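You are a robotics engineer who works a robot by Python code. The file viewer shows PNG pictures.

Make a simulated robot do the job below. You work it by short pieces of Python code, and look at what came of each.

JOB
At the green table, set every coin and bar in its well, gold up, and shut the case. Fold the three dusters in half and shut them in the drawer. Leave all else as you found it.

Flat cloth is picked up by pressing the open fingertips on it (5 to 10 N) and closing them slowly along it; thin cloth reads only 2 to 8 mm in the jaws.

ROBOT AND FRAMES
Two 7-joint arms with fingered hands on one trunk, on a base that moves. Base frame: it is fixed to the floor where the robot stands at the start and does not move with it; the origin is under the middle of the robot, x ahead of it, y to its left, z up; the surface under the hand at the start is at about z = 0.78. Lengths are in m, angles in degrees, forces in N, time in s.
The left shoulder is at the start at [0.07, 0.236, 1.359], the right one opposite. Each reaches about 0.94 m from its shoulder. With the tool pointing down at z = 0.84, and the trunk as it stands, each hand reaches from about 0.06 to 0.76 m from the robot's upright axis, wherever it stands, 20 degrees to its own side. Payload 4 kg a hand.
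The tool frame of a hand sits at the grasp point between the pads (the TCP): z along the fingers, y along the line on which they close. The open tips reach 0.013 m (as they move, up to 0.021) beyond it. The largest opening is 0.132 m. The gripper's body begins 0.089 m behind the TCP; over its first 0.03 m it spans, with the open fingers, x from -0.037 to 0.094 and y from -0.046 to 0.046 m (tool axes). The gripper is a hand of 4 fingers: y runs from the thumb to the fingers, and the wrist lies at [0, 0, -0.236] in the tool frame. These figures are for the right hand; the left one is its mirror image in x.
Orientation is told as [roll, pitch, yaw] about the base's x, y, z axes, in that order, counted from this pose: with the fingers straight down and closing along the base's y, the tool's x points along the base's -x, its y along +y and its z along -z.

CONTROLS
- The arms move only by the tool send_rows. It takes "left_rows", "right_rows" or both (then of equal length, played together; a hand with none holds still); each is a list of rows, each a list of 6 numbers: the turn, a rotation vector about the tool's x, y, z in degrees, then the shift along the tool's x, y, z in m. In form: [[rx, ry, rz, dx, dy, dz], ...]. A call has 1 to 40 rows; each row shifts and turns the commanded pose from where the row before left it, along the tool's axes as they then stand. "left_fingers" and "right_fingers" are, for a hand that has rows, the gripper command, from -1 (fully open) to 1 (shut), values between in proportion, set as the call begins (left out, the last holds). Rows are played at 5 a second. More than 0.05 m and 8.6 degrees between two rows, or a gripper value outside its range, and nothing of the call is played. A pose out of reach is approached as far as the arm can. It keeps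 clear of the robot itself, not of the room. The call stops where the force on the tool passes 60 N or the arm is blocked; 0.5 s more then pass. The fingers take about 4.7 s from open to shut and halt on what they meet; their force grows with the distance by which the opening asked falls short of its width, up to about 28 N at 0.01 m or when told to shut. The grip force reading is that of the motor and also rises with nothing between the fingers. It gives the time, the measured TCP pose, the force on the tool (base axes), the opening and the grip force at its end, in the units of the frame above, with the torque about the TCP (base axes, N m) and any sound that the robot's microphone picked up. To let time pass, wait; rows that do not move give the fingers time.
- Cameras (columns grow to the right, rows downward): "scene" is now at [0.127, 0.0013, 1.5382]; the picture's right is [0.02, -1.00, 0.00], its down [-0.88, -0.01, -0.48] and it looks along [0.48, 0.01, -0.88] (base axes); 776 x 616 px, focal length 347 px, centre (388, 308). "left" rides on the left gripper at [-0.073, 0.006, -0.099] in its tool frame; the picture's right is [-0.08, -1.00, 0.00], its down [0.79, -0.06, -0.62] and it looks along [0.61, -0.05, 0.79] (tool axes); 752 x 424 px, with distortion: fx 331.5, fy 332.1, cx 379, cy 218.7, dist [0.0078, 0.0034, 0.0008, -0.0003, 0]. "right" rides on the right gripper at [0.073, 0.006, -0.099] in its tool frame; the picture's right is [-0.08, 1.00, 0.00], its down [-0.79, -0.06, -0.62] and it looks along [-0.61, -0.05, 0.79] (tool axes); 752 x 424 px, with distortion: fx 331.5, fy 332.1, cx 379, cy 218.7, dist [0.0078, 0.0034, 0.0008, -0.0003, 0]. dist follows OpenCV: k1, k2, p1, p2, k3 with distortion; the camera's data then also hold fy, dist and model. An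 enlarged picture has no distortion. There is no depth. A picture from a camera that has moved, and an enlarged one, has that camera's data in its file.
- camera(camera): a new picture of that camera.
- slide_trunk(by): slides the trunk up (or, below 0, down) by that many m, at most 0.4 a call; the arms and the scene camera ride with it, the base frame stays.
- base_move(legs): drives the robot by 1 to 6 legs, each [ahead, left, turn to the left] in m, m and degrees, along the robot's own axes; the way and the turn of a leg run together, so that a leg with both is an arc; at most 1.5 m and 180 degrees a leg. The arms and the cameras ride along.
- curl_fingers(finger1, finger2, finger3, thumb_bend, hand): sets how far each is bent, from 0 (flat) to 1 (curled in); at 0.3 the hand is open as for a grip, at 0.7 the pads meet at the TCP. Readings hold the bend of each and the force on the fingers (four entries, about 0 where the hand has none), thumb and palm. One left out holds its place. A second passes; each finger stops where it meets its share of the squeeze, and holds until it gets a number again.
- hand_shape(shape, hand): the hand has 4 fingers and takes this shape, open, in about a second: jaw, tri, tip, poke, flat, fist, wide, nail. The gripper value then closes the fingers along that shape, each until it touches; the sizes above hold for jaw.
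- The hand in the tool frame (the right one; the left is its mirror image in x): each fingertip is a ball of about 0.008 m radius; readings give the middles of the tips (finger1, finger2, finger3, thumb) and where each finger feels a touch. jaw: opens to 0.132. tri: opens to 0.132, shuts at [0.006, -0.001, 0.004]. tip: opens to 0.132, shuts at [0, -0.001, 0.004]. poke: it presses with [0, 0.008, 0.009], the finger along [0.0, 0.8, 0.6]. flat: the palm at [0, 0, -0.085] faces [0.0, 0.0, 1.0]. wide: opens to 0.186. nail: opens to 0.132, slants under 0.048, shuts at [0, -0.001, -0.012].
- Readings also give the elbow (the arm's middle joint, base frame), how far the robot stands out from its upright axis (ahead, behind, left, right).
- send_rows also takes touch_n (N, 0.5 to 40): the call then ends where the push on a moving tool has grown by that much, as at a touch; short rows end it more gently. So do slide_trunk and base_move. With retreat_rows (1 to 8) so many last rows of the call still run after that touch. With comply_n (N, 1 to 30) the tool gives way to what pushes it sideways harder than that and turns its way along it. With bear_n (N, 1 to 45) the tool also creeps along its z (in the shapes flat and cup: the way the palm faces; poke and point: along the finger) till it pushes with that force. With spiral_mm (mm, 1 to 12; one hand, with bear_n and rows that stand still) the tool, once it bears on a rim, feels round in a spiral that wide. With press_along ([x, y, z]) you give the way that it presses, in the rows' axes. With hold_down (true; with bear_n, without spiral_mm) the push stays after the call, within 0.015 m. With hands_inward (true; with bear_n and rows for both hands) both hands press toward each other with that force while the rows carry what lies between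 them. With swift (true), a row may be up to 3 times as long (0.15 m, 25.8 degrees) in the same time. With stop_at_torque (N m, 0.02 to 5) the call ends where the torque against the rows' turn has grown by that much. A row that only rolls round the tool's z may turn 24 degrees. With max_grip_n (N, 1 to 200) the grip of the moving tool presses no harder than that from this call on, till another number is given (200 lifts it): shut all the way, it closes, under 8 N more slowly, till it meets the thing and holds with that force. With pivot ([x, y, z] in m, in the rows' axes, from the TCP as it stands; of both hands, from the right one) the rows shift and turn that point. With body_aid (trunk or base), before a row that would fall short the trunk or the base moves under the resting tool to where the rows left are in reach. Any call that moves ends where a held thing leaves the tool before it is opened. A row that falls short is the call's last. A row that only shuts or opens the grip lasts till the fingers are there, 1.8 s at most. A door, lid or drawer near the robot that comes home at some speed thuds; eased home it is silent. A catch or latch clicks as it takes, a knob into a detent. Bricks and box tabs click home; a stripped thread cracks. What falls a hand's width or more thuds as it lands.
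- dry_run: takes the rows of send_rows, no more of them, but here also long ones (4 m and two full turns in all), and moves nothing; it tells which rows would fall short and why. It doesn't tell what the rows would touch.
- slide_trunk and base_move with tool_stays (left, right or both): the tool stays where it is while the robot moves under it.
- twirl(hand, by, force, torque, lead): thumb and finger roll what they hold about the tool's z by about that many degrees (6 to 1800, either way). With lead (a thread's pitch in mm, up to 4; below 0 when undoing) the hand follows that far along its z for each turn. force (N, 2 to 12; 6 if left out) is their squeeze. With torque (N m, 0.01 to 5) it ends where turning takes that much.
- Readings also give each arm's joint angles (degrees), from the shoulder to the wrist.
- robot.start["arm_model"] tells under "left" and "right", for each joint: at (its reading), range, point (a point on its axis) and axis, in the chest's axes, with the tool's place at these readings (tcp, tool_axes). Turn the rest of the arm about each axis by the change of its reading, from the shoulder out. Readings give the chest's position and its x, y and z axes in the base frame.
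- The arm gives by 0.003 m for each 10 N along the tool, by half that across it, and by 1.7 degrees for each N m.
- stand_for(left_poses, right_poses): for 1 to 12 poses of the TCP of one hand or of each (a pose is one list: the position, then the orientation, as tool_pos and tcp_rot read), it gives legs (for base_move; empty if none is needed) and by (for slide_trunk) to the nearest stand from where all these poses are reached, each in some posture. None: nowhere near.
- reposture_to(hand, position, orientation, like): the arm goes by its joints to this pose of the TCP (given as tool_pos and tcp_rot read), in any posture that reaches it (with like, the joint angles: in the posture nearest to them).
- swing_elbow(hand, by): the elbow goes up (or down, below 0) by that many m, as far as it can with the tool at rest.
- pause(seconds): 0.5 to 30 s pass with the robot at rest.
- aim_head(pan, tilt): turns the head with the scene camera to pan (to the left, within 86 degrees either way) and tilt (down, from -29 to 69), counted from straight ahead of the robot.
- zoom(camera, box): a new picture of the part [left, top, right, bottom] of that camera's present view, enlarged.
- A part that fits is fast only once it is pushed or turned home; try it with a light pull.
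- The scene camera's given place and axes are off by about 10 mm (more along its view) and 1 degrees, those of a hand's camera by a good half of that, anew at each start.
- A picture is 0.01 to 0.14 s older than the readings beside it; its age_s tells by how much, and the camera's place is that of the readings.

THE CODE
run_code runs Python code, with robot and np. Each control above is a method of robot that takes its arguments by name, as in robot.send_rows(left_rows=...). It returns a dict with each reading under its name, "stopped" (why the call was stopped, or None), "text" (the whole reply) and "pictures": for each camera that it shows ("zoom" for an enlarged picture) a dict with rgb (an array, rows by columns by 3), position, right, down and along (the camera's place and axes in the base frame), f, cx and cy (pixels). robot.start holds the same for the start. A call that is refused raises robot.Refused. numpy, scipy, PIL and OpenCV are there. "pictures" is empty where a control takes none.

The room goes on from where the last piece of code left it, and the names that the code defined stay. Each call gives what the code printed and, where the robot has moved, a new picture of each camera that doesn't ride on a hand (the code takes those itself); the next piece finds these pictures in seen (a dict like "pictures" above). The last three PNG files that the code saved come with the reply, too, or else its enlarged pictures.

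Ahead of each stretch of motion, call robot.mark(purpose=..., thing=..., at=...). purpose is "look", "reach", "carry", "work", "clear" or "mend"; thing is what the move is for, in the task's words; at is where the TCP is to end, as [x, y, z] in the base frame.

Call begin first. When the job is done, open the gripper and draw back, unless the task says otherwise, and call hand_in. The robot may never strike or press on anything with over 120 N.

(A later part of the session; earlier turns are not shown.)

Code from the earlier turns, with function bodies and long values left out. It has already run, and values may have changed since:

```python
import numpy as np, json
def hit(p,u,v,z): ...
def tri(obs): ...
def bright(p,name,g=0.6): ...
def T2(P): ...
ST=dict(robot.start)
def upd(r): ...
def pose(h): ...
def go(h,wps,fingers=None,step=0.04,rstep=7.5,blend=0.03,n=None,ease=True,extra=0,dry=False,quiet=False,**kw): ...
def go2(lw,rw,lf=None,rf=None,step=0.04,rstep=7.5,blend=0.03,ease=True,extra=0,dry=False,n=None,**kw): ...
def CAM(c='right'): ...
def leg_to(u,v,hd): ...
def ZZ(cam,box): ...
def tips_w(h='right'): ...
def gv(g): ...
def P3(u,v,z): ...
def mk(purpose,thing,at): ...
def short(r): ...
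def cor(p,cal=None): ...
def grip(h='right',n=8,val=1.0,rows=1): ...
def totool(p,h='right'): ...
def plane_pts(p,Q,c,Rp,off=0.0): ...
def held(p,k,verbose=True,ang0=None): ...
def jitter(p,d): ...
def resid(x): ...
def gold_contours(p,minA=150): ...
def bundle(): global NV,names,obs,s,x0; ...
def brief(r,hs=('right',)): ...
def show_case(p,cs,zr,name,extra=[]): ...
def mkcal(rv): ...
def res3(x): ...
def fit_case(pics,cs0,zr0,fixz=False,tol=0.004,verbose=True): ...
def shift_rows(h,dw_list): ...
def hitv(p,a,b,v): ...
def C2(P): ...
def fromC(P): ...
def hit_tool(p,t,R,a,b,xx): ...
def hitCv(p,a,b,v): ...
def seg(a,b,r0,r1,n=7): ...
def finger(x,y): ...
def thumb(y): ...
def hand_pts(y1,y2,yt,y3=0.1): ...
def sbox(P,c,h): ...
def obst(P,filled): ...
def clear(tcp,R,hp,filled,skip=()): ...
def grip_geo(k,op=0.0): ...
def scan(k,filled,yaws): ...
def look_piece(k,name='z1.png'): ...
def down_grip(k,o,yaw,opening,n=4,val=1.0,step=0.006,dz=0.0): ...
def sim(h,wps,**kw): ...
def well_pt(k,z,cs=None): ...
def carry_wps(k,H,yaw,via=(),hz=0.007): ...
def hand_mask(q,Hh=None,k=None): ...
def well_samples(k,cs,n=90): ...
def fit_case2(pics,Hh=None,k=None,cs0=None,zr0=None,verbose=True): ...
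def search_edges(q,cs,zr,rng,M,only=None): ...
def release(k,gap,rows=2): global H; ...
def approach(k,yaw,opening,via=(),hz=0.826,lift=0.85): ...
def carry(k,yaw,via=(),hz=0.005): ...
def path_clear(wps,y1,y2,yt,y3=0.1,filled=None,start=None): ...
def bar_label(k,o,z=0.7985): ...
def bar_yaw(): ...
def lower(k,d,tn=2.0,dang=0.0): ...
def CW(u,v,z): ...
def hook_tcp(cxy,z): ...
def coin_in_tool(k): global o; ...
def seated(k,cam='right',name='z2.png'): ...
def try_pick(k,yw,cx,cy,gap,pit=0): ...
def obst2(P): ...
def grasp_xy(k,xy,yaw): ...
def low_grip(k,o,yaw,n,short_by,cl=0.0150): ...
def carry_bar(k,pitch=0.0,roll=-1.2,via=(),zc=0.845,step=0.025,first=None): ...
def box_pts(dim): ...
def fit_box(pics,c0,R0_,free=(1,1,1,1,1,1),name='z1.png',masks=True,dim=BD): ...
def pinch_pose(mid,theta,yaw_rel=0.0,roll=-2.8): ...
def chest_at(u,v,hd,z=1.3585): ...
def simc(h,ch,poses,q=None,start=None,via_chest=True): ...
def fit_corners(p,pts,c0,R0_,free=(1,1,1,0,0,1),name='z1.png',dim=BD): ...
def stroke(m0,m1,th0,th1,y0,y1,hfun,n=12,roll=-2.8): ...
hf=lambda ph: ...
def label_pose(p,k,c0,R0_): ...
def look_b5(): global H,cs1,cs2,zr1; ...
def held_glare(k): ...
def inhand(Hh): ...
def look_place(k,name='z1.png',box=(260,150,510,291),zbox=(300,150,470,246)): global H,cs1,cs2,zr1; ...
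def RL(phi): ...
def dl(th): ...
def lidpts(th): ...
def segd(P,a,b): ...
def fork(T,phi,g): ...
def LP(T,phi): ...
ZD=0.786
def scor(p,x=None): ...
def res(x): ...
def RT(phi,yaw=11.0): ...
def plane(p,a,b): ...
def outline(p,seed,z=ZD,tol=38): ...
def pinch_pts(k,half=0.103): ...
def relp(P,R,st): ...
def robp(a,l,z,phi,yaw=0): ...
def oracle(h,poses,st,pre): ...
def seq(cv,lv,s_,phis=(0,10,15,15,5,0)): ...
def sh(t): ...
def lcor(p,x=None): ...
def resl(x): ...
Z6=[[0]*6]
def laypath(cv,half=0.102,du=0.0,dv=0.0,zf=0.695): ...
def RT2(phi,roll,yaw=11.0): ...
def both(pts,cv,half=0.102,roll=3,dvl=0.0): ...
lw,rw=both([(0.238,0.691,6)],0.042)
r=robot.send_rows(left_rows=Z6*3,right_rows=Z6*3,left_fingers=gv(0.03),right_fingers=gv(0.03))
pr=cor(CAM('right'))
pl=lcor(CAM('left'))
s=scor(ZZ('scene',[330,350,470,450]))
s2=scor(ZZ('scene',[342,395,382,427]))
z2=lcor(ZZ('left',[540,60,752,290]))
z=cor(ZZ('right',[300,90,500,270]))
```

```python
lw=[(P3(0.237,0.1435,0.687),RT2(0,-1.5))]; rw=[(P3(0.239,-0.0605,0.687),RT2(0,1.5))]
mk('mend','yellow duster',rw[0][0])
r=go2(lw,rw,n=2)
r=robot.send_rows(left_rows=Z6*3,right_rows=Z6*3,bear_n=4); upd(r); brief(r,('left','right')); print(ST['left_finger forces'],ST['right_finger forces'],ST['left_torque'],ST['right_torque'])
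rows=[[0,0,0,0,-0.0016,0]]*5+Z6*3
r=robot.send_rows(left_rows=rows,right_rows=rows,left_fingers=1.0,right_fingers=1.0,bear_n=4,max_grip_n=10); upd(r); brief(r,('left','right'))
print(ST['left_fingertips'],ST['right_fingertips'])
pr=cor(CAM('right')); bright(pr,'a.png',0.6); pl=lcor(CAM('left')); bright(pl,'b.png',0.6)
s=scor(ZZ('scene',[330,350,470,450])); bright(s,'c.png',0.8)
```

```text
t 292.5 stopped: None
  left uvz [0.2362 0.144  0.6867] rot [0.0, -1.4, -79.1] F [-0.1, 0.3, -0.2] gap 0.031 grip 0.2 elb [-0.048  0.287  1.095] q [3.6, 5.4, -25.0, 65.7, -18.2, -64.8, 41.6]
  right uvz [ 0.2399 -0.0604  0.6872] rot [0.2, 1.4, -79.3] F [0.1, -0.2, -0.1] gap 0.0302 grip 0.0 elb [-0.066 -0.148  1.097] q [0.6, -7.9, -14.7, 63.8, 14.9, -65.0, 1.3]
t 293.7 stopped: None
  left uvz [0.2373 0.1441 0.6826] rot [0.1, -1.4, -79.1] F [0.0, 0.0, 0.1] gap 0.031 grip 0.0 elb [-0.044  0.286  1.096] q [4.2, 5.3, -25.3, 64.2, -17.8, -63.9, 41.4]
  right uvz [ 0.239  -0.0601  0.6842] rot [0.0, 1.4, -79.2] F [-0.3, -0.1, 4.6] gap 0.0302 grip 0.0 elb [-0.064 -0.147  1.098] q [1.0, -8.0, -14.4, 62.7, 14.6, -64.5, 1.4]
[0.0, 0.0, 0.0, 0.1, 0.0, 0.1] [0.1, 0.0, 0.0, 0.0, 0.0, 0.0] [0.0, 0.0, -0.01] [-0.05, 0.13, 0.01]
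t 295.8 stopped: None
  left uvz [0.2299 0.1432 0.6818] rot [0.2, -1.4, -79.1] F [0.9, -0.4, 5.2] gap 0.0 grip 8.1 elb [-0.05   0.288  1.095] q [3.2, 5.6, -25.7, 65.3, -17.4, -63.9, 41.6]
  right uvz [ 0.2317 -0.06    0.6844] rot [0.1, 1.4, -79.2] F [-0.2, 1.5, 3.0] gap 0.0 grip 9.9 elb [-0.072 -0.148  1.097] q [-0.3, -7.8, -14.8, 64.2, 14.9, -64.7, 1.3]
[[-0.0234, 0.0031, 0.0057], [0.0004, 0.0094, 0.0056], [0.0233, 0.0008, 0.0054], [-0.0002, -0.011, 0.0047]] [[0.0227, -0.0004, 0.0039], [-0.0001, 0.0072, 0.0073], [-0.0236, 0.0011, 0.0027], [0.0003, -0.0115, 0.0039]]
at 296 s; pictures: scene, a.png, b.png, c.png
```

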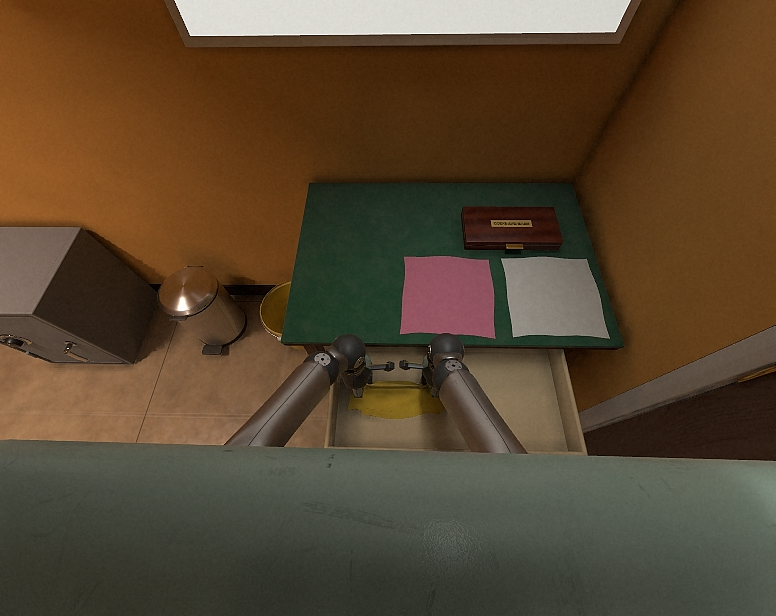

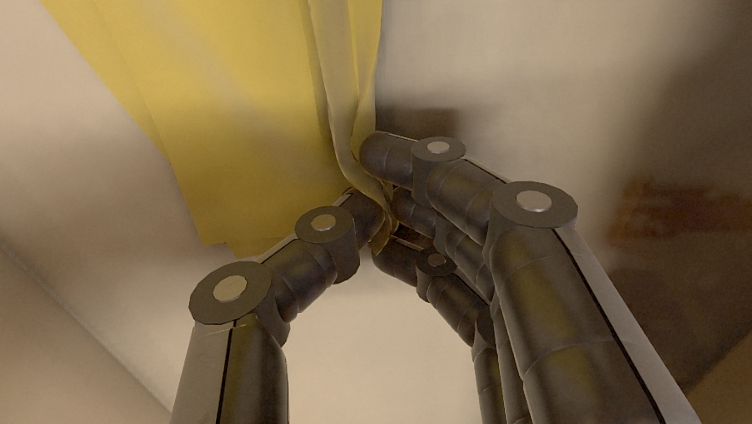

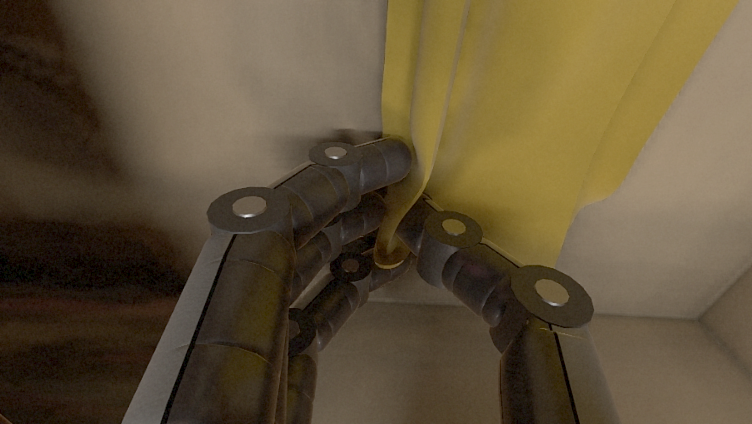

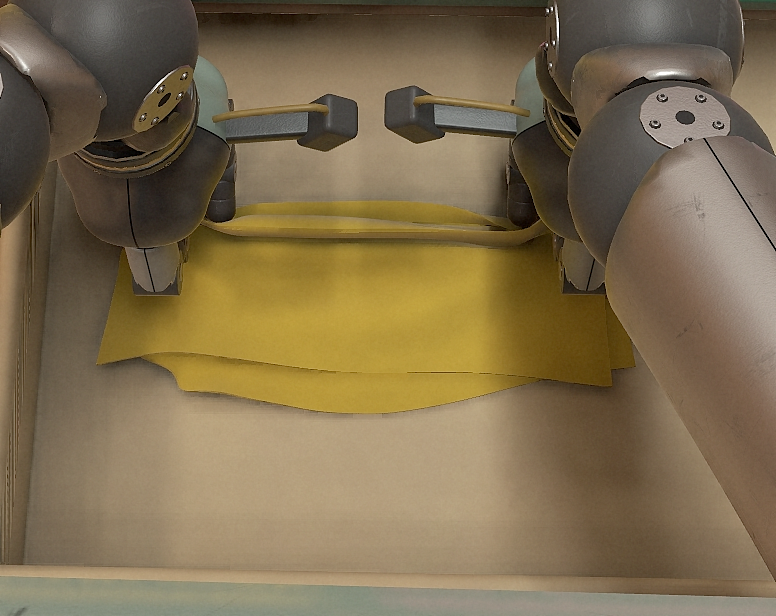

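```python
lw,rw=both([(0.226,0.70,0),(0.18,0.748,0),(0.135,0.792,0)],0.0415,half=0.1015,roll=2)
mk('mend','yellow duster',rw[-1][0])
r=go2(lw,rw,step=0.016,blend=0.012)
pr=cor(CAM('right')); bright(pr,'a.png',0.6); pl=lcor(CAM('left')); bright(pl,'b.png',0.6)
s=scor(ZZ('scene',[330,360,470,460])); bright(s,'c.png',0.8)
```

```text
t 298.8 stopped: None
  left uvz [0.1341 0.1432 0.7905] rot [-0.3, -2.0, -79.2] F [0.3, -1.5, -0.6] gap 0.0 grip 10.0 elb [-0.176  0.306  1.102] q [-17.9, 8.1, -20.0, 102.5, -23.2, -81.9, 44.6]
  right uvz [ 0.1347 -0.0598  0.7918] rot [-0.1, 2.1, -78.9] F [-0.6, 1.7, 0.2] gap 0.0 grip 9.9 elb [-0.181 -0.211  1.101] q [-17.9, 4.0, -29.5, 101.3, 26.0, -82.0, 3.0]
at 299 s; pictures: scene, a.png, b.png, c.png
```

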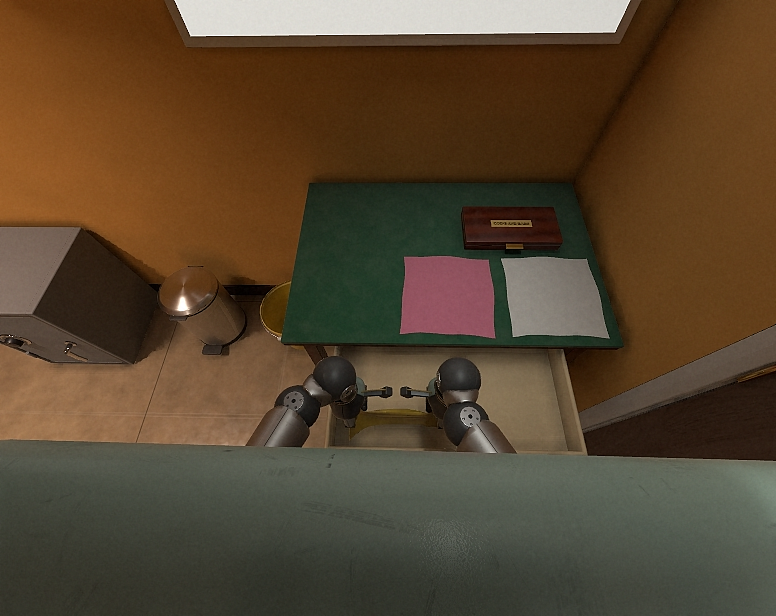

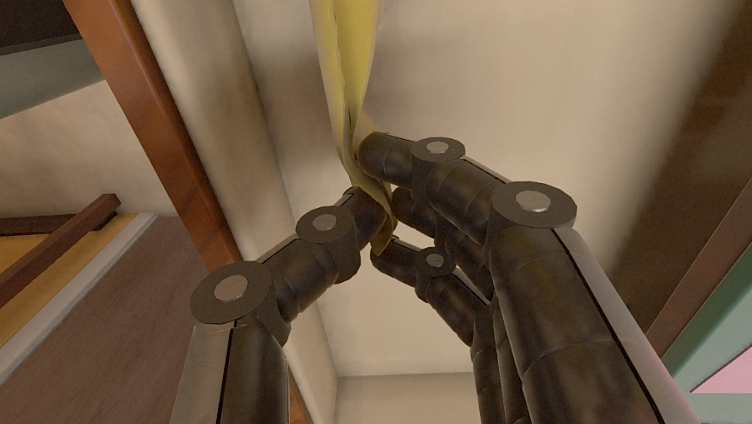

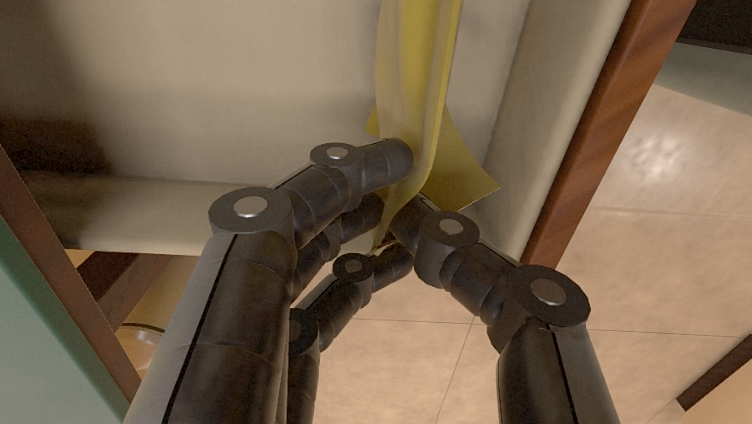

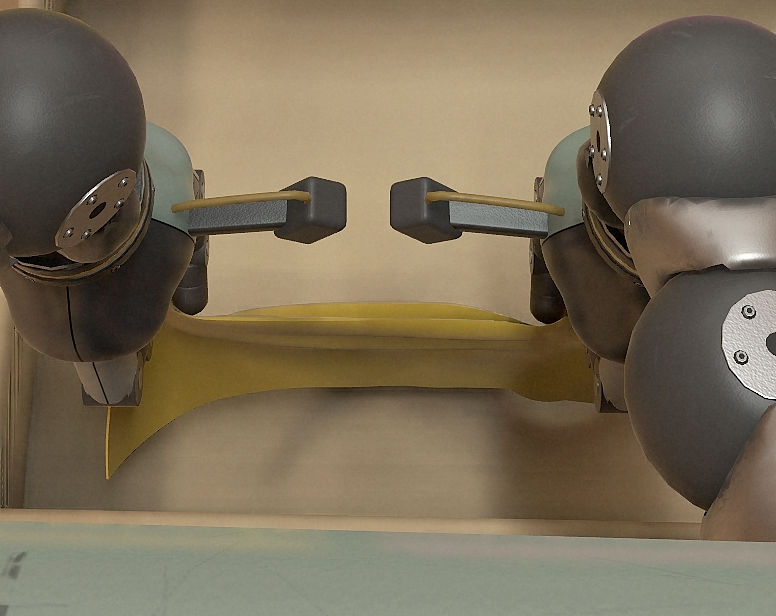

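```python
lw,rw=both([(0.122,0.784,1),(0.168,0.756,3),(0.203,0.724,4),(0.238,0.691,5)],0.0415,half=0.1018,roll=2)
mk('carry','yellow duster',rw[-1][0])
r=go2(lw,rw,step=0.014,blend=0.006)
pr=cor(CAM('right')); bright(pr,'a.png',0.6); pl=lcor(CAM('left')); bright(pl,'b.png',0.6)
s=scor(ZZ('scene',[330,350,470,450])); bright(s,'c.png',0.8)
```

```text
t 303.0 stopped: None
  left uvz [0.2386 0.1437 0.6915] rot [5.1, -1.9, -78.8] F [0.0, -1.7, -0.1] gap 0.0 grip 9.8 elb [-0.062  0.302  1.095] q [1.3, 8.3, -28.8, 70.3, -14.5, -61.2, 42.9]
  right uvz [ 0.2373 -0.0609  0.6894] rot [4.9, 1.9, -79.1] F [-0.3, 1.7, 0.5] gap 0.0 grip 9.3 elb [-0.088 -0.155  1.095] q [-3.1, -6.7, -15.7, 68.2, 13.9, -61.0, 2.5]
at 303 s; pictures: scene, a.png, b.png, c.png
```

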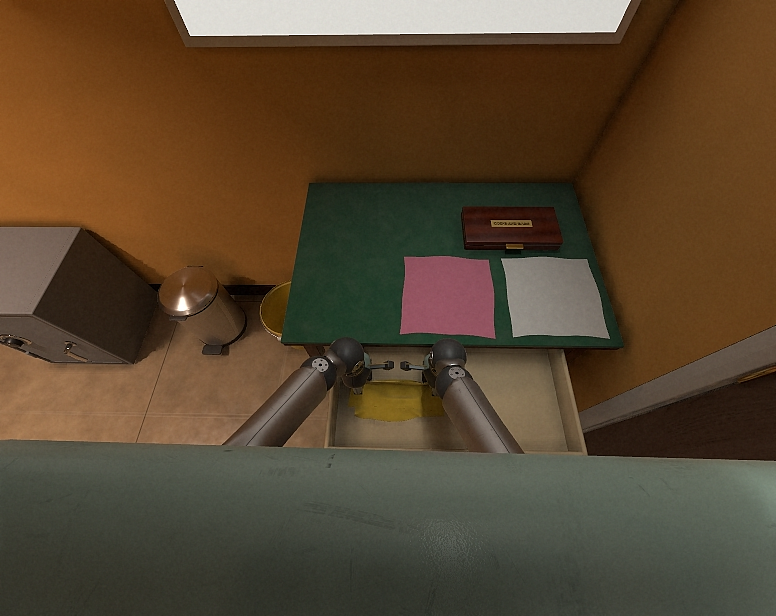

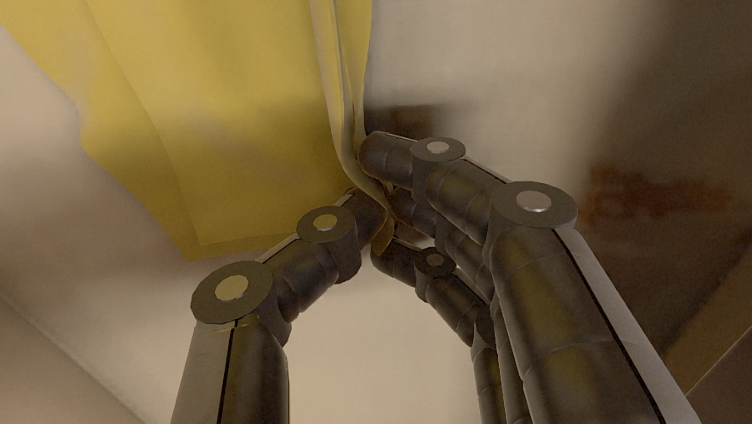

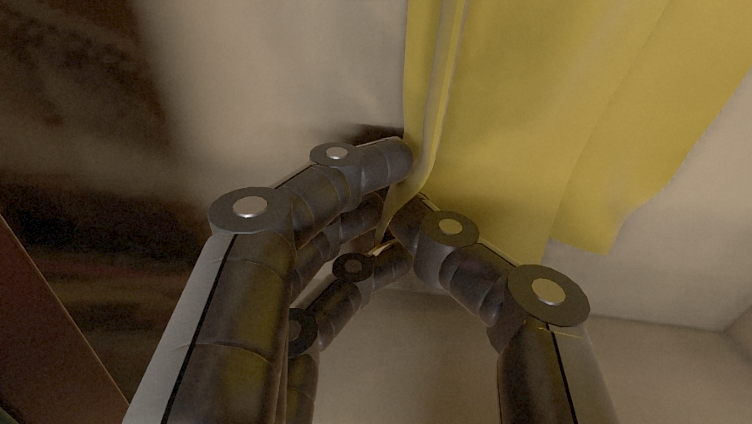

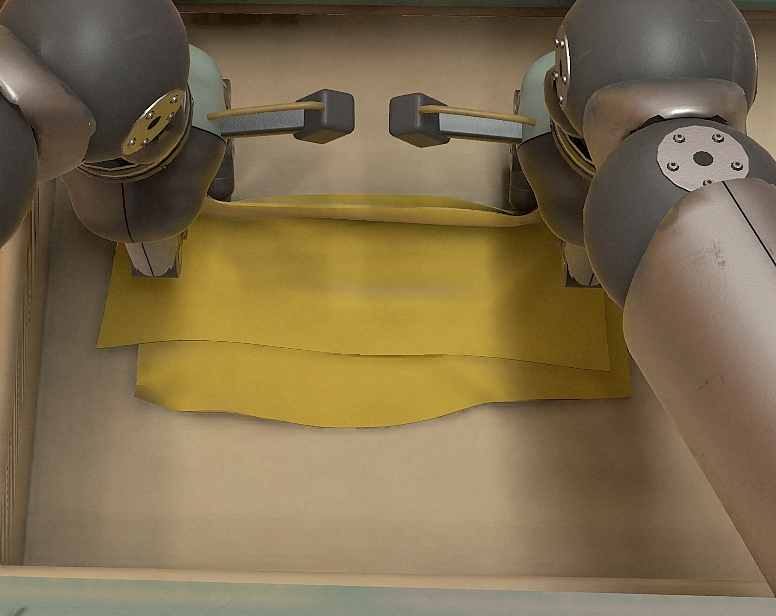

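```python
lw,rw=both([(0.238,0.693,7),(0.229,0.702,15)],0.0415,half=0.1018,roll=2)
mk('clear','yellow duster',rw[-1][0])
r=robot.send_rows(left_rows=Z6*1,right_rows=Z6*1,left_fingers=gv(0.05),right_fingers=gv(0.05)); upd(r)
r=go2(lw[1:],rw[1:],n=3)
pr=cor(CAM('right')); bright(pr,'a.png',0.6); pl=lcor(CAM('left')); bright(pl,'b.png',0.6)
s=scor(ZZ('scene',[330,350,470,450])); bright(s,'c.png',0.8)
print(np.round([T2(t) for t in tips_w('right')],4)); print(np.round([T2(t) for t in tips_w('left')],4))
```

```text
t 305.3 stopped: None
  left uvz [0.2292 0.143  0.7017] rot [14.7, -2.4, -79.2] F [0.1, -0.1, -0.4] gap 0.0498 grip 0.0 elb [-0.09   0.339  1.099] q [-2.8, 15.2, -38.7, 78.7, -3.5, -54.0, 44.6]
  right uvz [ 0.2294 -0.0601  0.7023] rot [15.0, 2.0, -79.2] F [-0.4, 0.2, 0.0] gap 0.0505 grip 0.1 elb [-0.136 -0.166  1.095] q [-10.8, -4.5, -19.3, 76.9, 16.7, -51.6, 2.8]
[[ 0.2626 -0.0368  0.7071]
 [ 0.2627 -0.0599  0.7066]
 [ 0.2631 -0.0834  0.7051]
 [ 0.1959 -0.0595  0.6907]]
[[0.2622 0.1195 0.7066]
 [0.2623 0.1435 0.7045]
 [0.2622 0.1666 0.7043]
 [0.1976 0.1426 0.6897]]
at 305 s; pictures: scene, a.png, b.png, c.png
```

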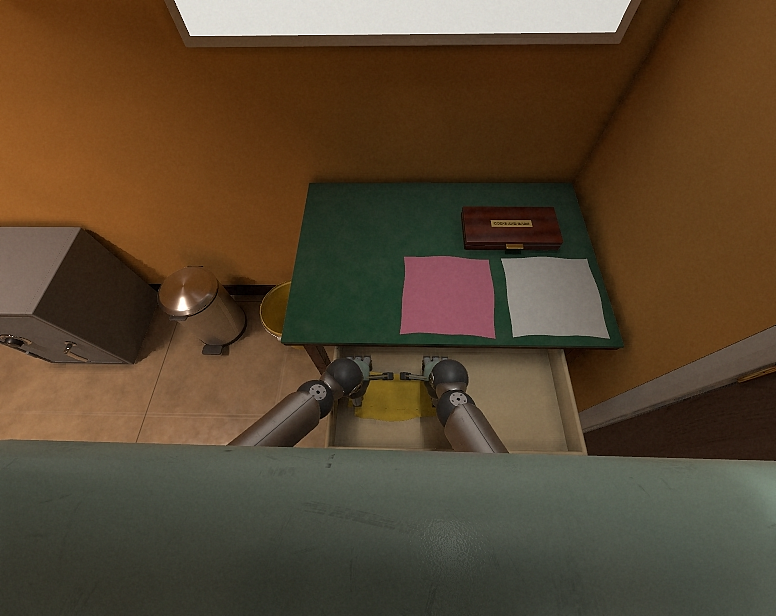

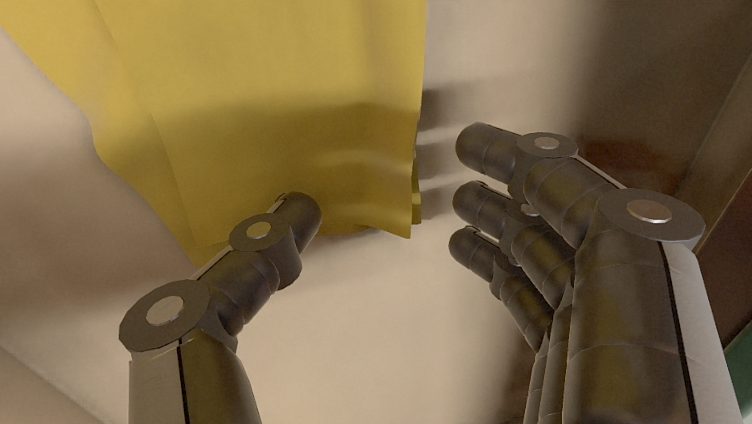

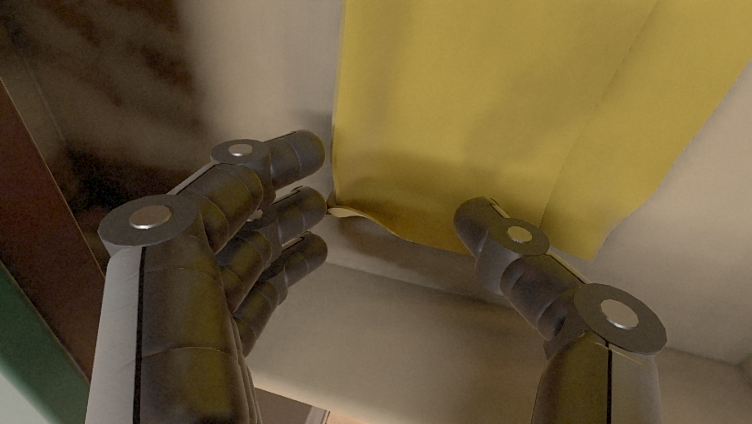

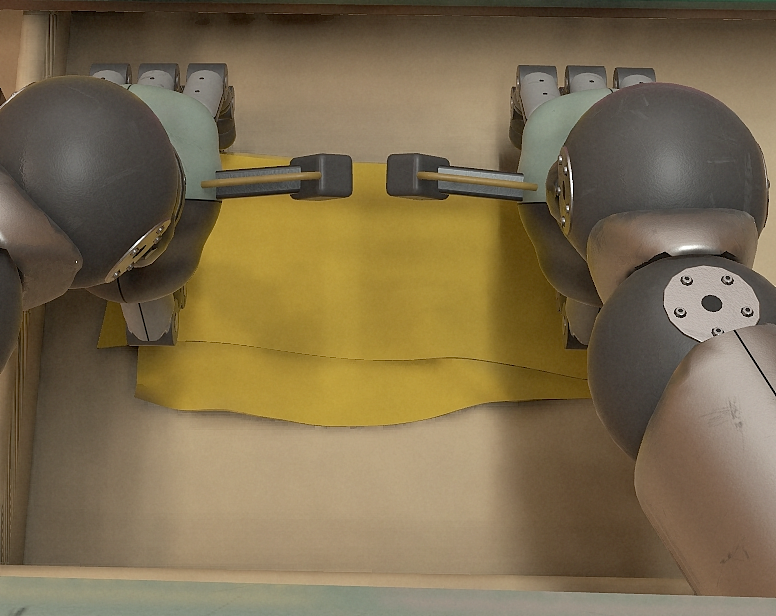

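```python
mk('mend','yellow duster',P3(0.215,-0.068,0.694))
def wrows(h,deltas):
    R=pose(h)[1]; return [[0,0,0]+list(R.T@(P3(*d))) for d in deltas]
lr=wrows('left',[(0,0,-0.0045)]*2); rr=wrows('right',[(0,0,-0.004)]*2)
r=robot.send_rows(left_rows=lr+Z6*2,right_rows=rr+Z6*2,bear_n=2); upd(r); brief(r,('left','right'))
lr=wrows('left',[(-0.004,-0.0017,0)]*6); rr=wrows('right',[(-0.0025,-0.0015,0)]*6)
r=robot.send_rows(left_rows=lr,right_rows=rr,bear_n=2); upd(r); brief(r,('left','right'))
pr=cor(CAM('right')); bright(pr,'a.png',0.6); pl=lcor(CAM('left')); bright(pl,'b.png',0.6)
s=scor(ZZ('scene',[330,350,470,450])); bright(s,'c.png',0.8)
```

```text
t 306.2 stopped: None
  left uvz [0.2285 0.1432 0.6905] rot [14.7, -2.4, -79.2] F [-0.1, -0.2, 0.1] gap 0.0498 grip 0.2 elb [-0.086  0.336  1.098] q [-2.2, 14.5, -39.1, 75.9, -2.9, -52.2, 44.4]
  right uvz [ 0.2288 -0.0602  0.6931] rot [15.0, 2.0, -79.2] F [0.0, 0.0, 1.7] gap 0.0503 grip 0.0 elb [-0.132 -0.164  1.095] q [-10.1, -4.8, -18.7, 74.4, 15.9, -50.1, 3.2]
t 307.9 stopped: None
  left uvz [0.206  0.1327 0.6883] rot [14.6, -2.4, -79.2] F [0.7, 0.1, 3.6] gap 0.0485 grip 0.1 elb [-0.099  0.336  1.098] q [-4.1, 14.8, -41.7, 77.5, 0.4, -52.3, 44.1]
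  right uvz [ 0.2148 -0.0691  0.6928] rot [14.9, 2.0, -79.2] F [0.7, 0.7, 4.6] gap 0.0503 grip 0.1 elb [-0.146 -0.169  1.096] q [-12.5, -4.0, -18.1, 76.8, 15.2, -49.9, 3.2]
at 308 s; pictures: scene, a.png, b.png, c.png
```

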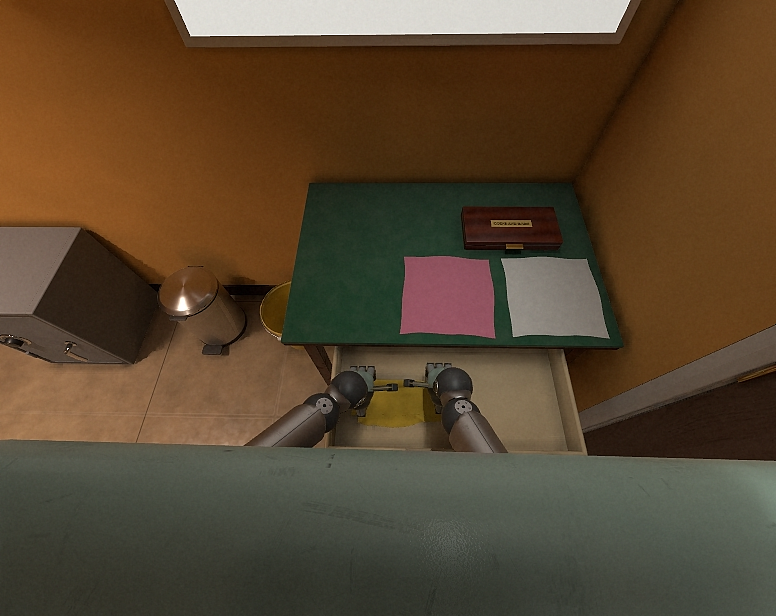

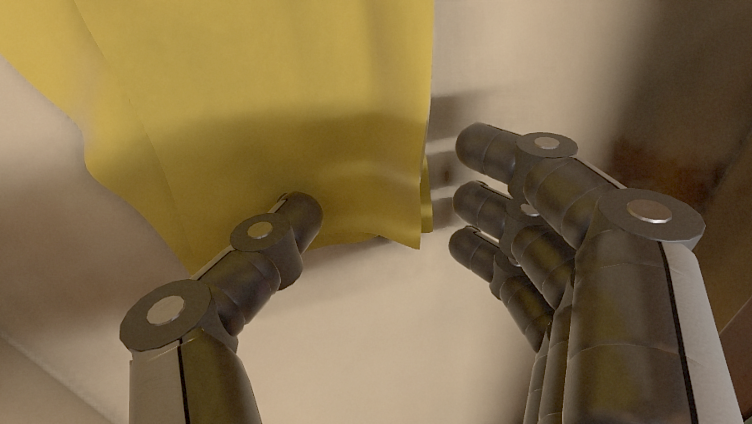

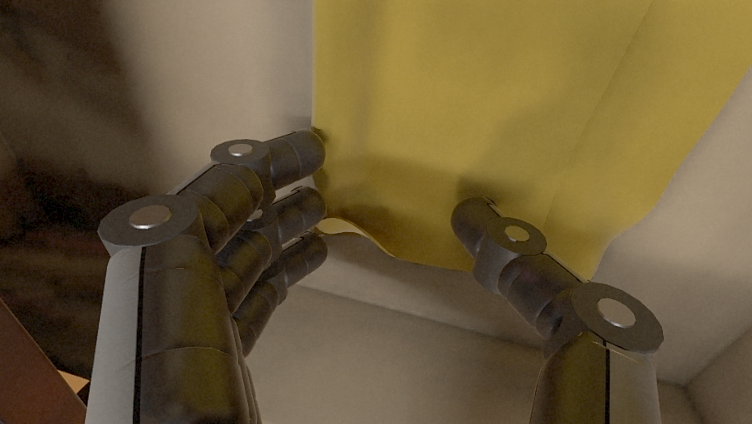

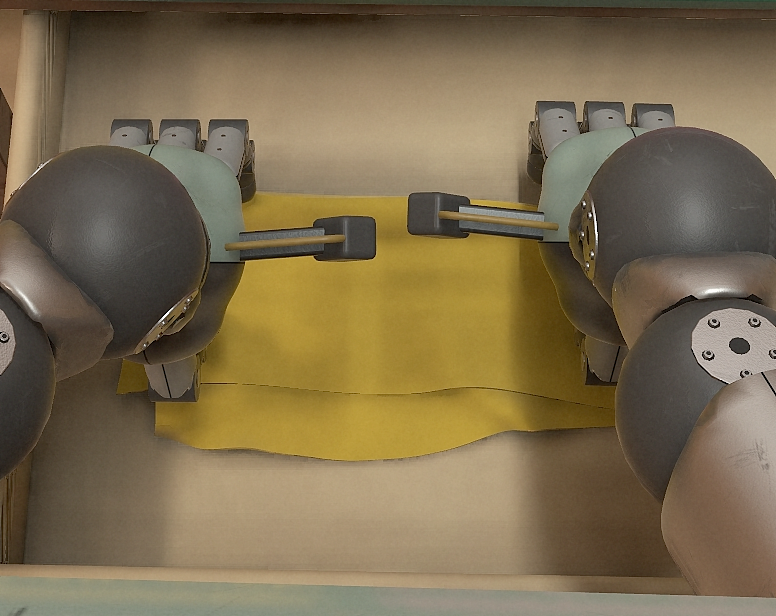

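```python
for nm,q in [('topNL',(117,393)),('topL',(124,362)),('lowNL',(155,432)),('lowL',(156,402))]: print(nm,np.round(T2(hit(s,q[0],q[1],0.671)),4))
print('left cam lower corner',np.round(T2(hit(pl,592,278,0.671)),4),'top side edge',[np.round(T2(hit(pl,a,b,0.672)),4) for a,b in [(400,259),(470,271)]])
P,R=pose('left'); th=T2(tips_w('left')[3]); print(th)
d=np.array([0.154-th[0],0.1545-th[1],0])
mk('mend','yellow duster',P+P3(*d))
r=go('left',[(P+[0,0,0.009],R),(P+P3(*d)+[0,0,0.008],R)],n=4,blend=0.004)
pl=lcor(CAM('left')); z=lcor(ZZ('left',[400,150,680,330])); bright(z,'b.png',0.5)
s=scor(ZZ('scene',[335,390,385,440])); bright(s,'c.png',0.8); print(T2(tips_w('left')[3]))
```

```text
topNL [0.1393 0.16   0.671 ]
topL [0.154  0.1577 0.671 ]
lowNL [0.1214 0.1405 0.671 ]
lowL [0.1354 0.1409 0.671 ]
left cam lower corner [0.1215 0.1516 0.671 ] top side edge [array([0.2014, 0.1651, 0.672 ]), array([0.1691, 0.1623, 0.672 ])]
[0.175  0.1322 0.6756]
t 309.2 stopped: None
  left uvz [0.1841 0.1544 0.695 ] rot [14.7, -2.4, -79.2] F [0.1, 0.0, -0.1] gap 0.0503 grip 0.0 elb [-0.121  0.358  1.104] q [-8.0, 18.4, -40.5, 82.9, 0.1, -52.3, 44.3]
[0.1513 0.1536 0.6824]
at 309 s; pictures: scene, b.png, c.png
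```

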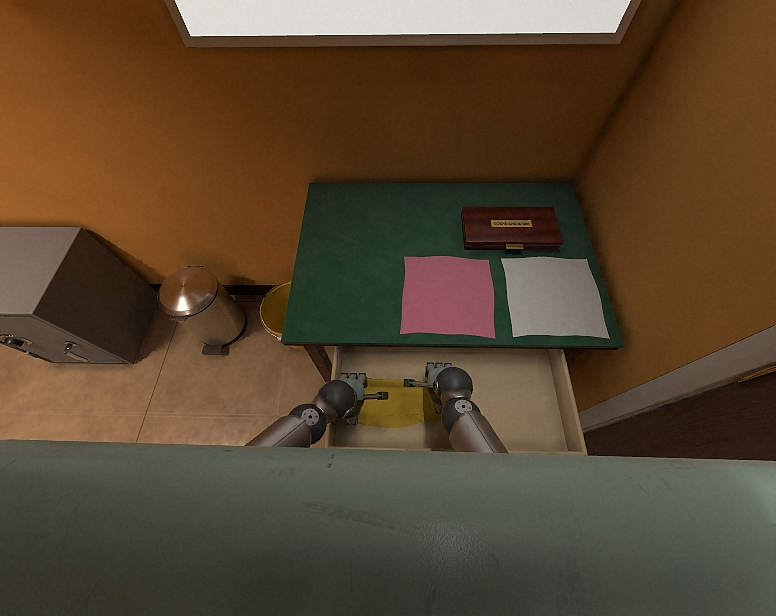

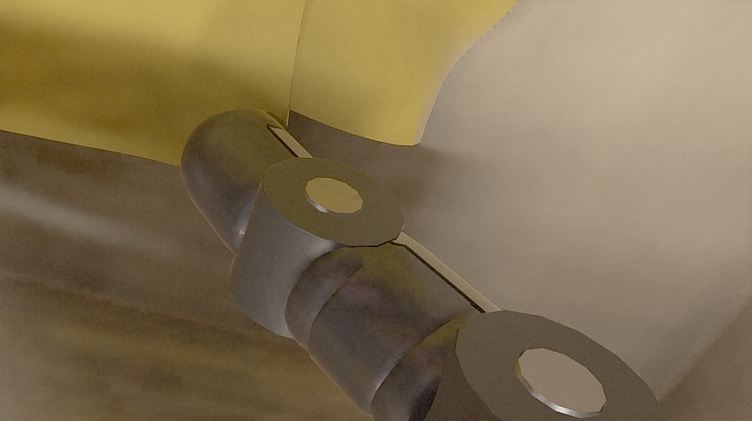

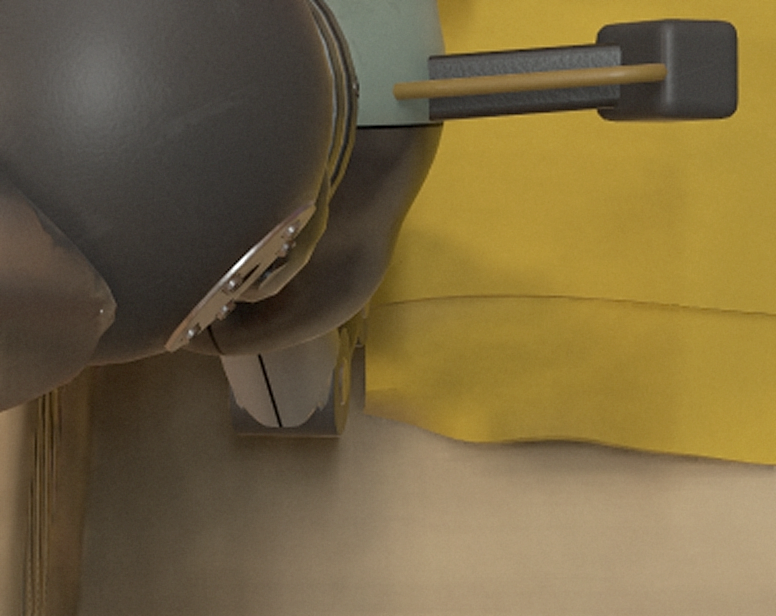

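```python
a=T2(hit(z,290,110,0.665)); b_=T2(hit(z,180,165,0.665)); c_=T2(hit(z,420,145,0.667)); print(np.round([a,b_,c_],4))
th=T2(tips_w('left')[3]); dv=np.clip((b_[1]-0.005)-th[1],-0.004,0.008); print(dv)
lr=wrows('left',[(0.0005,dv/2,-0.003)]*2)
r=robot.send_rows(left_rows=lr+Z6*3,bear_n=2); upd(r); brief(r,('left',))
lr=wrows('left',[(-0.0037,-0.001,0)]*6)
r=robot.send_rows(left_rows=lr,bear_n=2); upd(r); brief(r,('left','right'))
pl=lcor(CAM('left')); bright(pl,'b.png',0.55)
s=scor(ZZ('scene',[330,350,470,450])); bright(s,'c.png',0.8)
```

```text
[[0.1422 0.151  0.665 ]
 [0.1586 0.1677 0.665 ]
 [0.1196 0.1517 0.667 ]]
0.008
t 310.4 stopped: None
  left uvz [0.1859 0.1622 0.689 ] rot [14.9, -2.1, -79.2] F [-0.3, -0.7, 2.6] gap 0.0498 grip 0.1 elb [-0.12   0.359  1.104] q [-7.8, 18.5, -40.3, 81.5, 0.1, -51.2, 44.1]
t 312.0 stopped: None
  left uvz [0.1648 0.1565 0.688 ] rot [14.9, -2.0, -79.2] F [1.3, 0.4, 5.1] gap 0.0493 grip 0.0 elb [-0.131  0.361  1.106] q [-9.6, 19.2, -42.4, 83.1, 3.4, -51.0, 43.6]
  right uvz [ 0.2148 -0.0692  0.6933] rot [14.8, 2.0, -79.2] F [0.7, 0.4, 5.6] gap 0.0503 grip 0.0 elb [-0.145 -0.169  1.096] q [-12.4, -3.9, -18.1, 76.8, 15.2, -50.1, 3.1]
at 312 s; pictures: scene, b.png, c.png
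```

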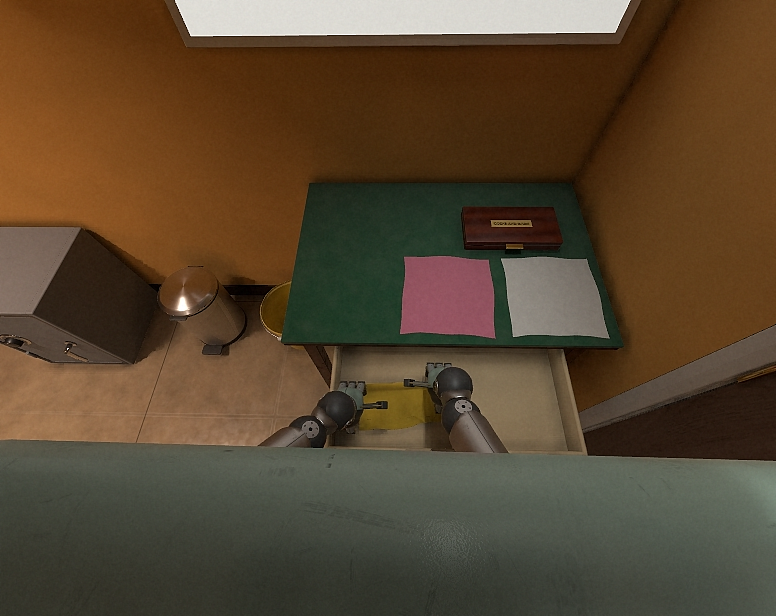

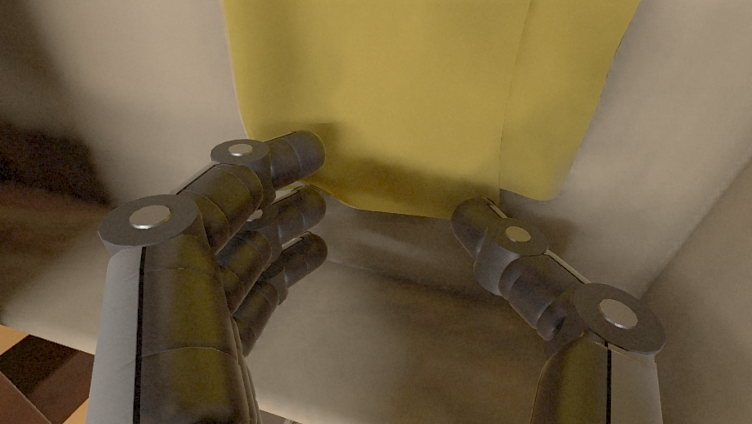

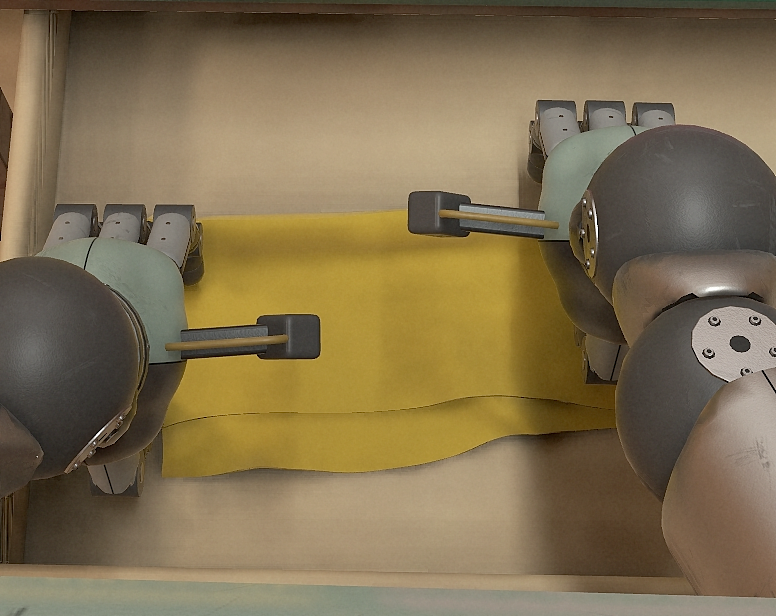

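```python
bx,by,bh=ST['robot x, y, heading']; b=T2(np.array([bx,by,0])); stn=np.array([-0.11,-0.10]); off=stn-b[:2]; print(b,bh,off)
L_,R_,yw=pinch_pts('p',0.106); print(L_,R_,yw)
PL_,RL_=pose('left'); PR_,RR_=pose('right'); cl=T2(PL_); cr=T2(PR_)
lw=[(P3(cl[0]+0.003,cl[1]-0.003,0.735),RL_),(P3(0.215,0.148,0.84),RT2(10,-1)),(P3(L_[0]-off[0],L_[1]+0.004-off[1],0.845),RT(0,yw))]
rw=[(P3(cr[0]-0.003,cr[1],0.74),RR_),(P3(0.22,-0.068,0.84),RT2(10,1)),(P3(R_[0]-off[0],R_[1]-off[1],0.845),RT(0,yw))]
d=short(go2(lw,rw,dry=True)); print(d,sim('left',lw),sim('right',rw))
if d.startswith('every'):
    mk('reach','pink duster',P3(R_[0],R_[1],0.845))
    r=go2(lw,rw,step=0.035)
    r=robot.base_move(legs=[leg_to(stn[0],stn[1],11)]); upd(r); brief(r,('right','left'))
    pr=cor(CAM('right')); bright(pr,'a.png',0.7); pl=lcor(CAM('left')); bright(pl,'b.png',0.7)
    s=scor(ZZ('scene',[250,220,530,460])); bright(s,'c.png',0.7)
```

```text
[-0.1686  0.0291  0.    ] 10.8 [ 0.0586 -0.1291]
[0.4534 0.0046] [ 0.4457 -0.2073] 8.931924679345396
every row is in reach (array([ 22.,  -4., -12.,  65., -19., -87.,  29.]), array([0.056, 0.238, 1.13 ]), 'min v', np.float64(0.238)) (array([ 20.,  -7., -16.,  66.,  24., -87.,  -5.]), array([ 0.043, -0.152,  1.128]), 'min v', np.float64(-0.215))
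t 315.3 stopped: None
  left uvz [0.3942 0.1389 0.8434] rot [0.0, -0.4, -80.9] F [-0.2, -0.3, 0.0] gap 0.05 grip 0.0 elb [0.05  0.238 1.125] q [20.1, -3.8, -11.3, 67.5, -17.2, -87.7, 27.5]
  right uvz [ 0.3853 -0.0781  0.8443] rot [0.4, 0.2, -80.9] F [-0.3, -0.1, 0.4] gap 0.05 grip 0.1 elb [ 0.036 -0.156  1.122] q [18.2, -6.6, -16.6, 69.5, 23.7, -87.9, -4.3]
t 317.2 stopped: None
  right uvz [ 0.4436 -0.2044  0.844 ] rot [0.4, 0.3, -80.6] F [-0.1, 0.1, 0.1] gap 0.05 grip 0.2 elb [ 0.094 -0.283  1.123] q [18.2, -6.6, -16.6, 69.3, 23.7, -87.8, -4.3]
  left uvz [0.4514 0.0126 0.8434] rot [0.0, -0.2, -80.6] F [-0.5, -0.6, -0.2] gap 0.05 grip 0.1 elb [0.106 0.11  1.126] q [20.2, -3.8, -11.5, 67.6, -17.1, -87.7, 27.6]
at 317 s; pictures: scene, a.png, b.png, c.png
```

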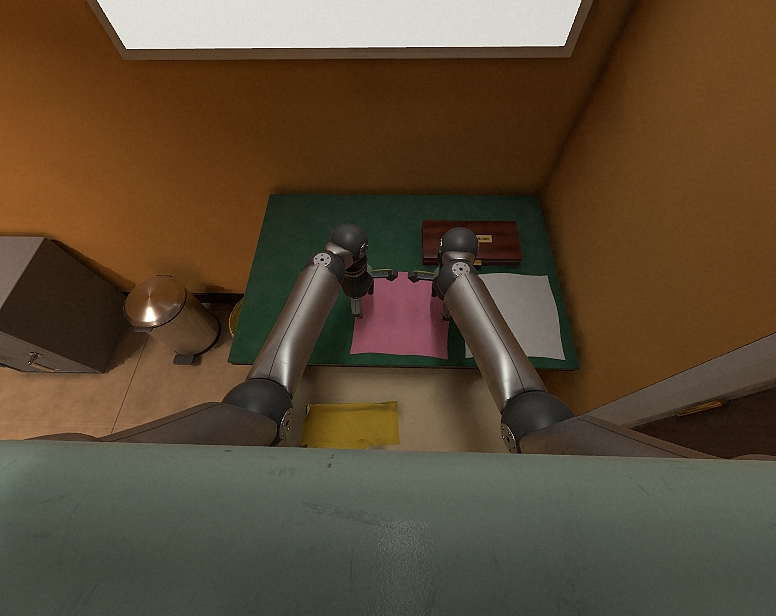

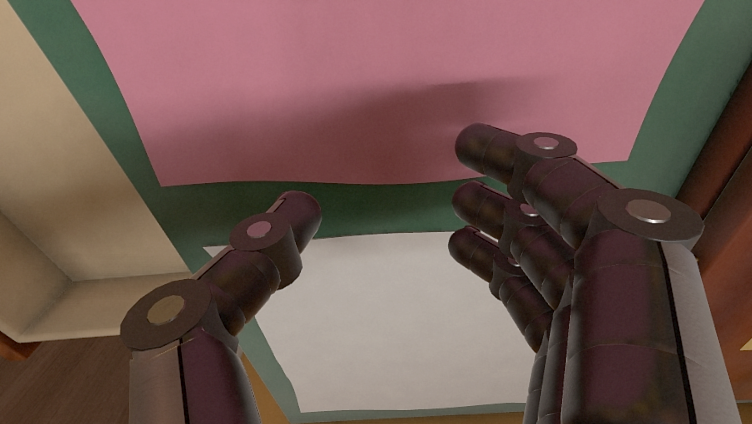

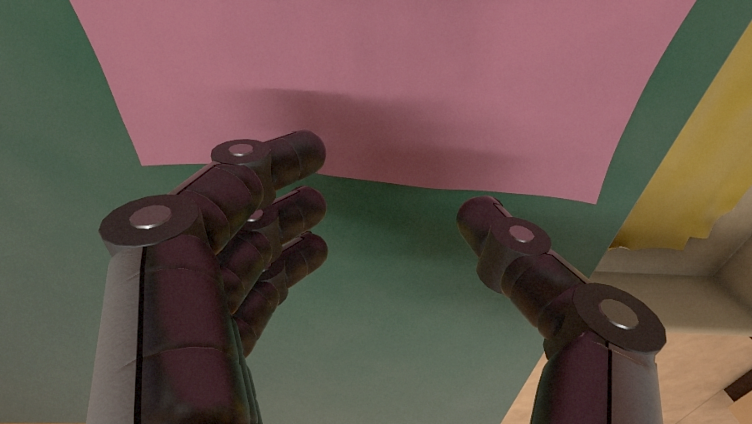

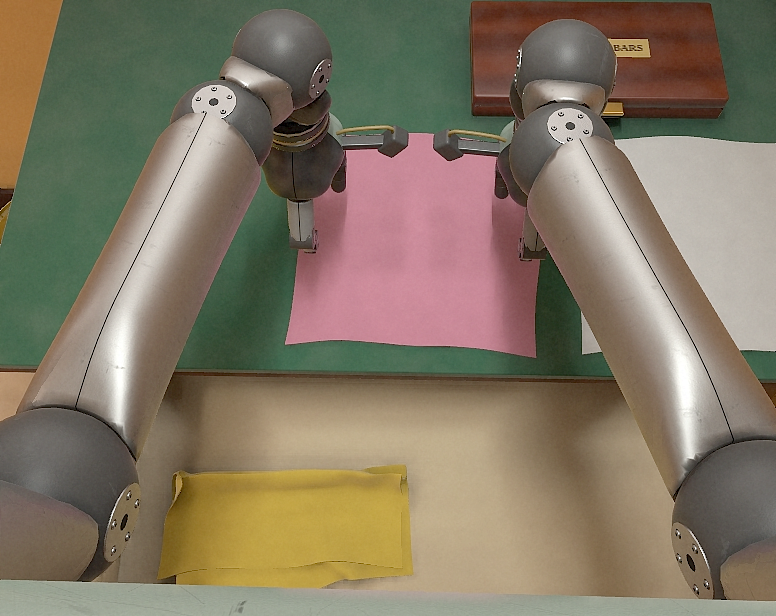

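```python
Rc=[T2(hit(pr,a,b,ZD)) for a,b in [(160,186),(628,161),(390,184)]]; Lc=[T2(hit(pl,a,b,ZD)) for a,b in [(141,165),(597,204),(380,181)]]
print(np.round(Rc,4),np.round(Lc,4))
print('yellow',[np.round(T2(hit(s,a,b,0.672)),3).tolist() for a,b in [(160,578),(175,472),(407,465),(412,575),(402,567)]])
uR=(Rc[0][0]+Rc[1][0])/2+0.002; uL=(Lc[0][0]+Lc[1][0])/2+0.002
mid=(Rc[2][1]+Lc[2][1])/2; vR=mid-0.104; vL=mid+0.104
yw=11+np.degrees(np.arctan2(-(uL-uR),vL-vR)); print(uL,vL,uR,vR,yw)
Lp=P3(uL,vL,0.803); Rp=P3(uR,vR,0.803)
mk('reach','pink duster',Rp-[0,0,0.005])
r=go2([(Lp,RT(0.7,yw))],[(Rp,RT(0.7,yw))],step=0.016)
r=robot.send_rows(left_rows=Z6*3,right_rows=Z6*3,bear_n=7); upd(r); brief(r,('left','right')); print(ST['left_torque'],ST['right_torque'])
```

```text
[[ 0.3178 -0.214   0.786 ]
 [ 0.5708 -0.2247  0.786 ]
 [ 0.4449 -0.2259  0.786 ]] [[0.5808 0.0265 0.786 ]
 [0.3285 0.0386 0.786 ]
 [0.4543 0.0298 0.786 ]]
yellow [[0.119, 0.155, 0.672], [0.225, 0.154, 0.672], [0.237, -0.091, 0.672], [0.128, -0.098, 0.672], [0.136, -0.087, 0.672]]
0.4566366127110276 0.005941105408157871 0.4463247672770522 -0.20205889459184212 8.161817827052115
t 318.4 stopped: None
  left uvz [0.4567 0.0069 0.8031] rot [0.5, -0.1, -81.9] F [0.4, 0.0, -0.1] gap 0.05 grip 0.2 elb [0.122 0.112 1.133] q [23.0, -3.2, -14.9, 57.3, -15.3, -79.3, 27.1]
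  right uvz [ 0.446  -0.2012  0.8035] rot [0.6, 0.1, -82.0] F [-0.2, 0.3, 0.4] gap 0.05 grip 0.0 elb [ 0.102 -0.27   1.128] q [19.8, -8.9, -13.2, 59.9, 22.0, -79.7, -3.2]
t 319.3 stopped: None
  left uvz [0.4564 0.0069 0.7977] rot [0.6, 0.0, -81.9] F [-0.7, 0.7, 6.8] gap 0.0505 grip 0.0 elb [0.125 0.111 1.135] q [23.7, -3.2, -15.3, 55.2, -14.9, -77.8, 27.0]
  right uvz [ 0.4463 -0.2017  0.7986] rot [0.6, 0.1, -82.0] F [-0.6, -1.1, 7.1] gap 0.05 grip 0.1 elb [ 0.106 -0.269  1.131] q [20.4, -9.2, -12.6, 58.0, 21.5, -78.5, -3.1]
[-0.12, 0.22, -0.02] [-0.1, 0.09, 0.01]
at 319 s; pictures: scene
```

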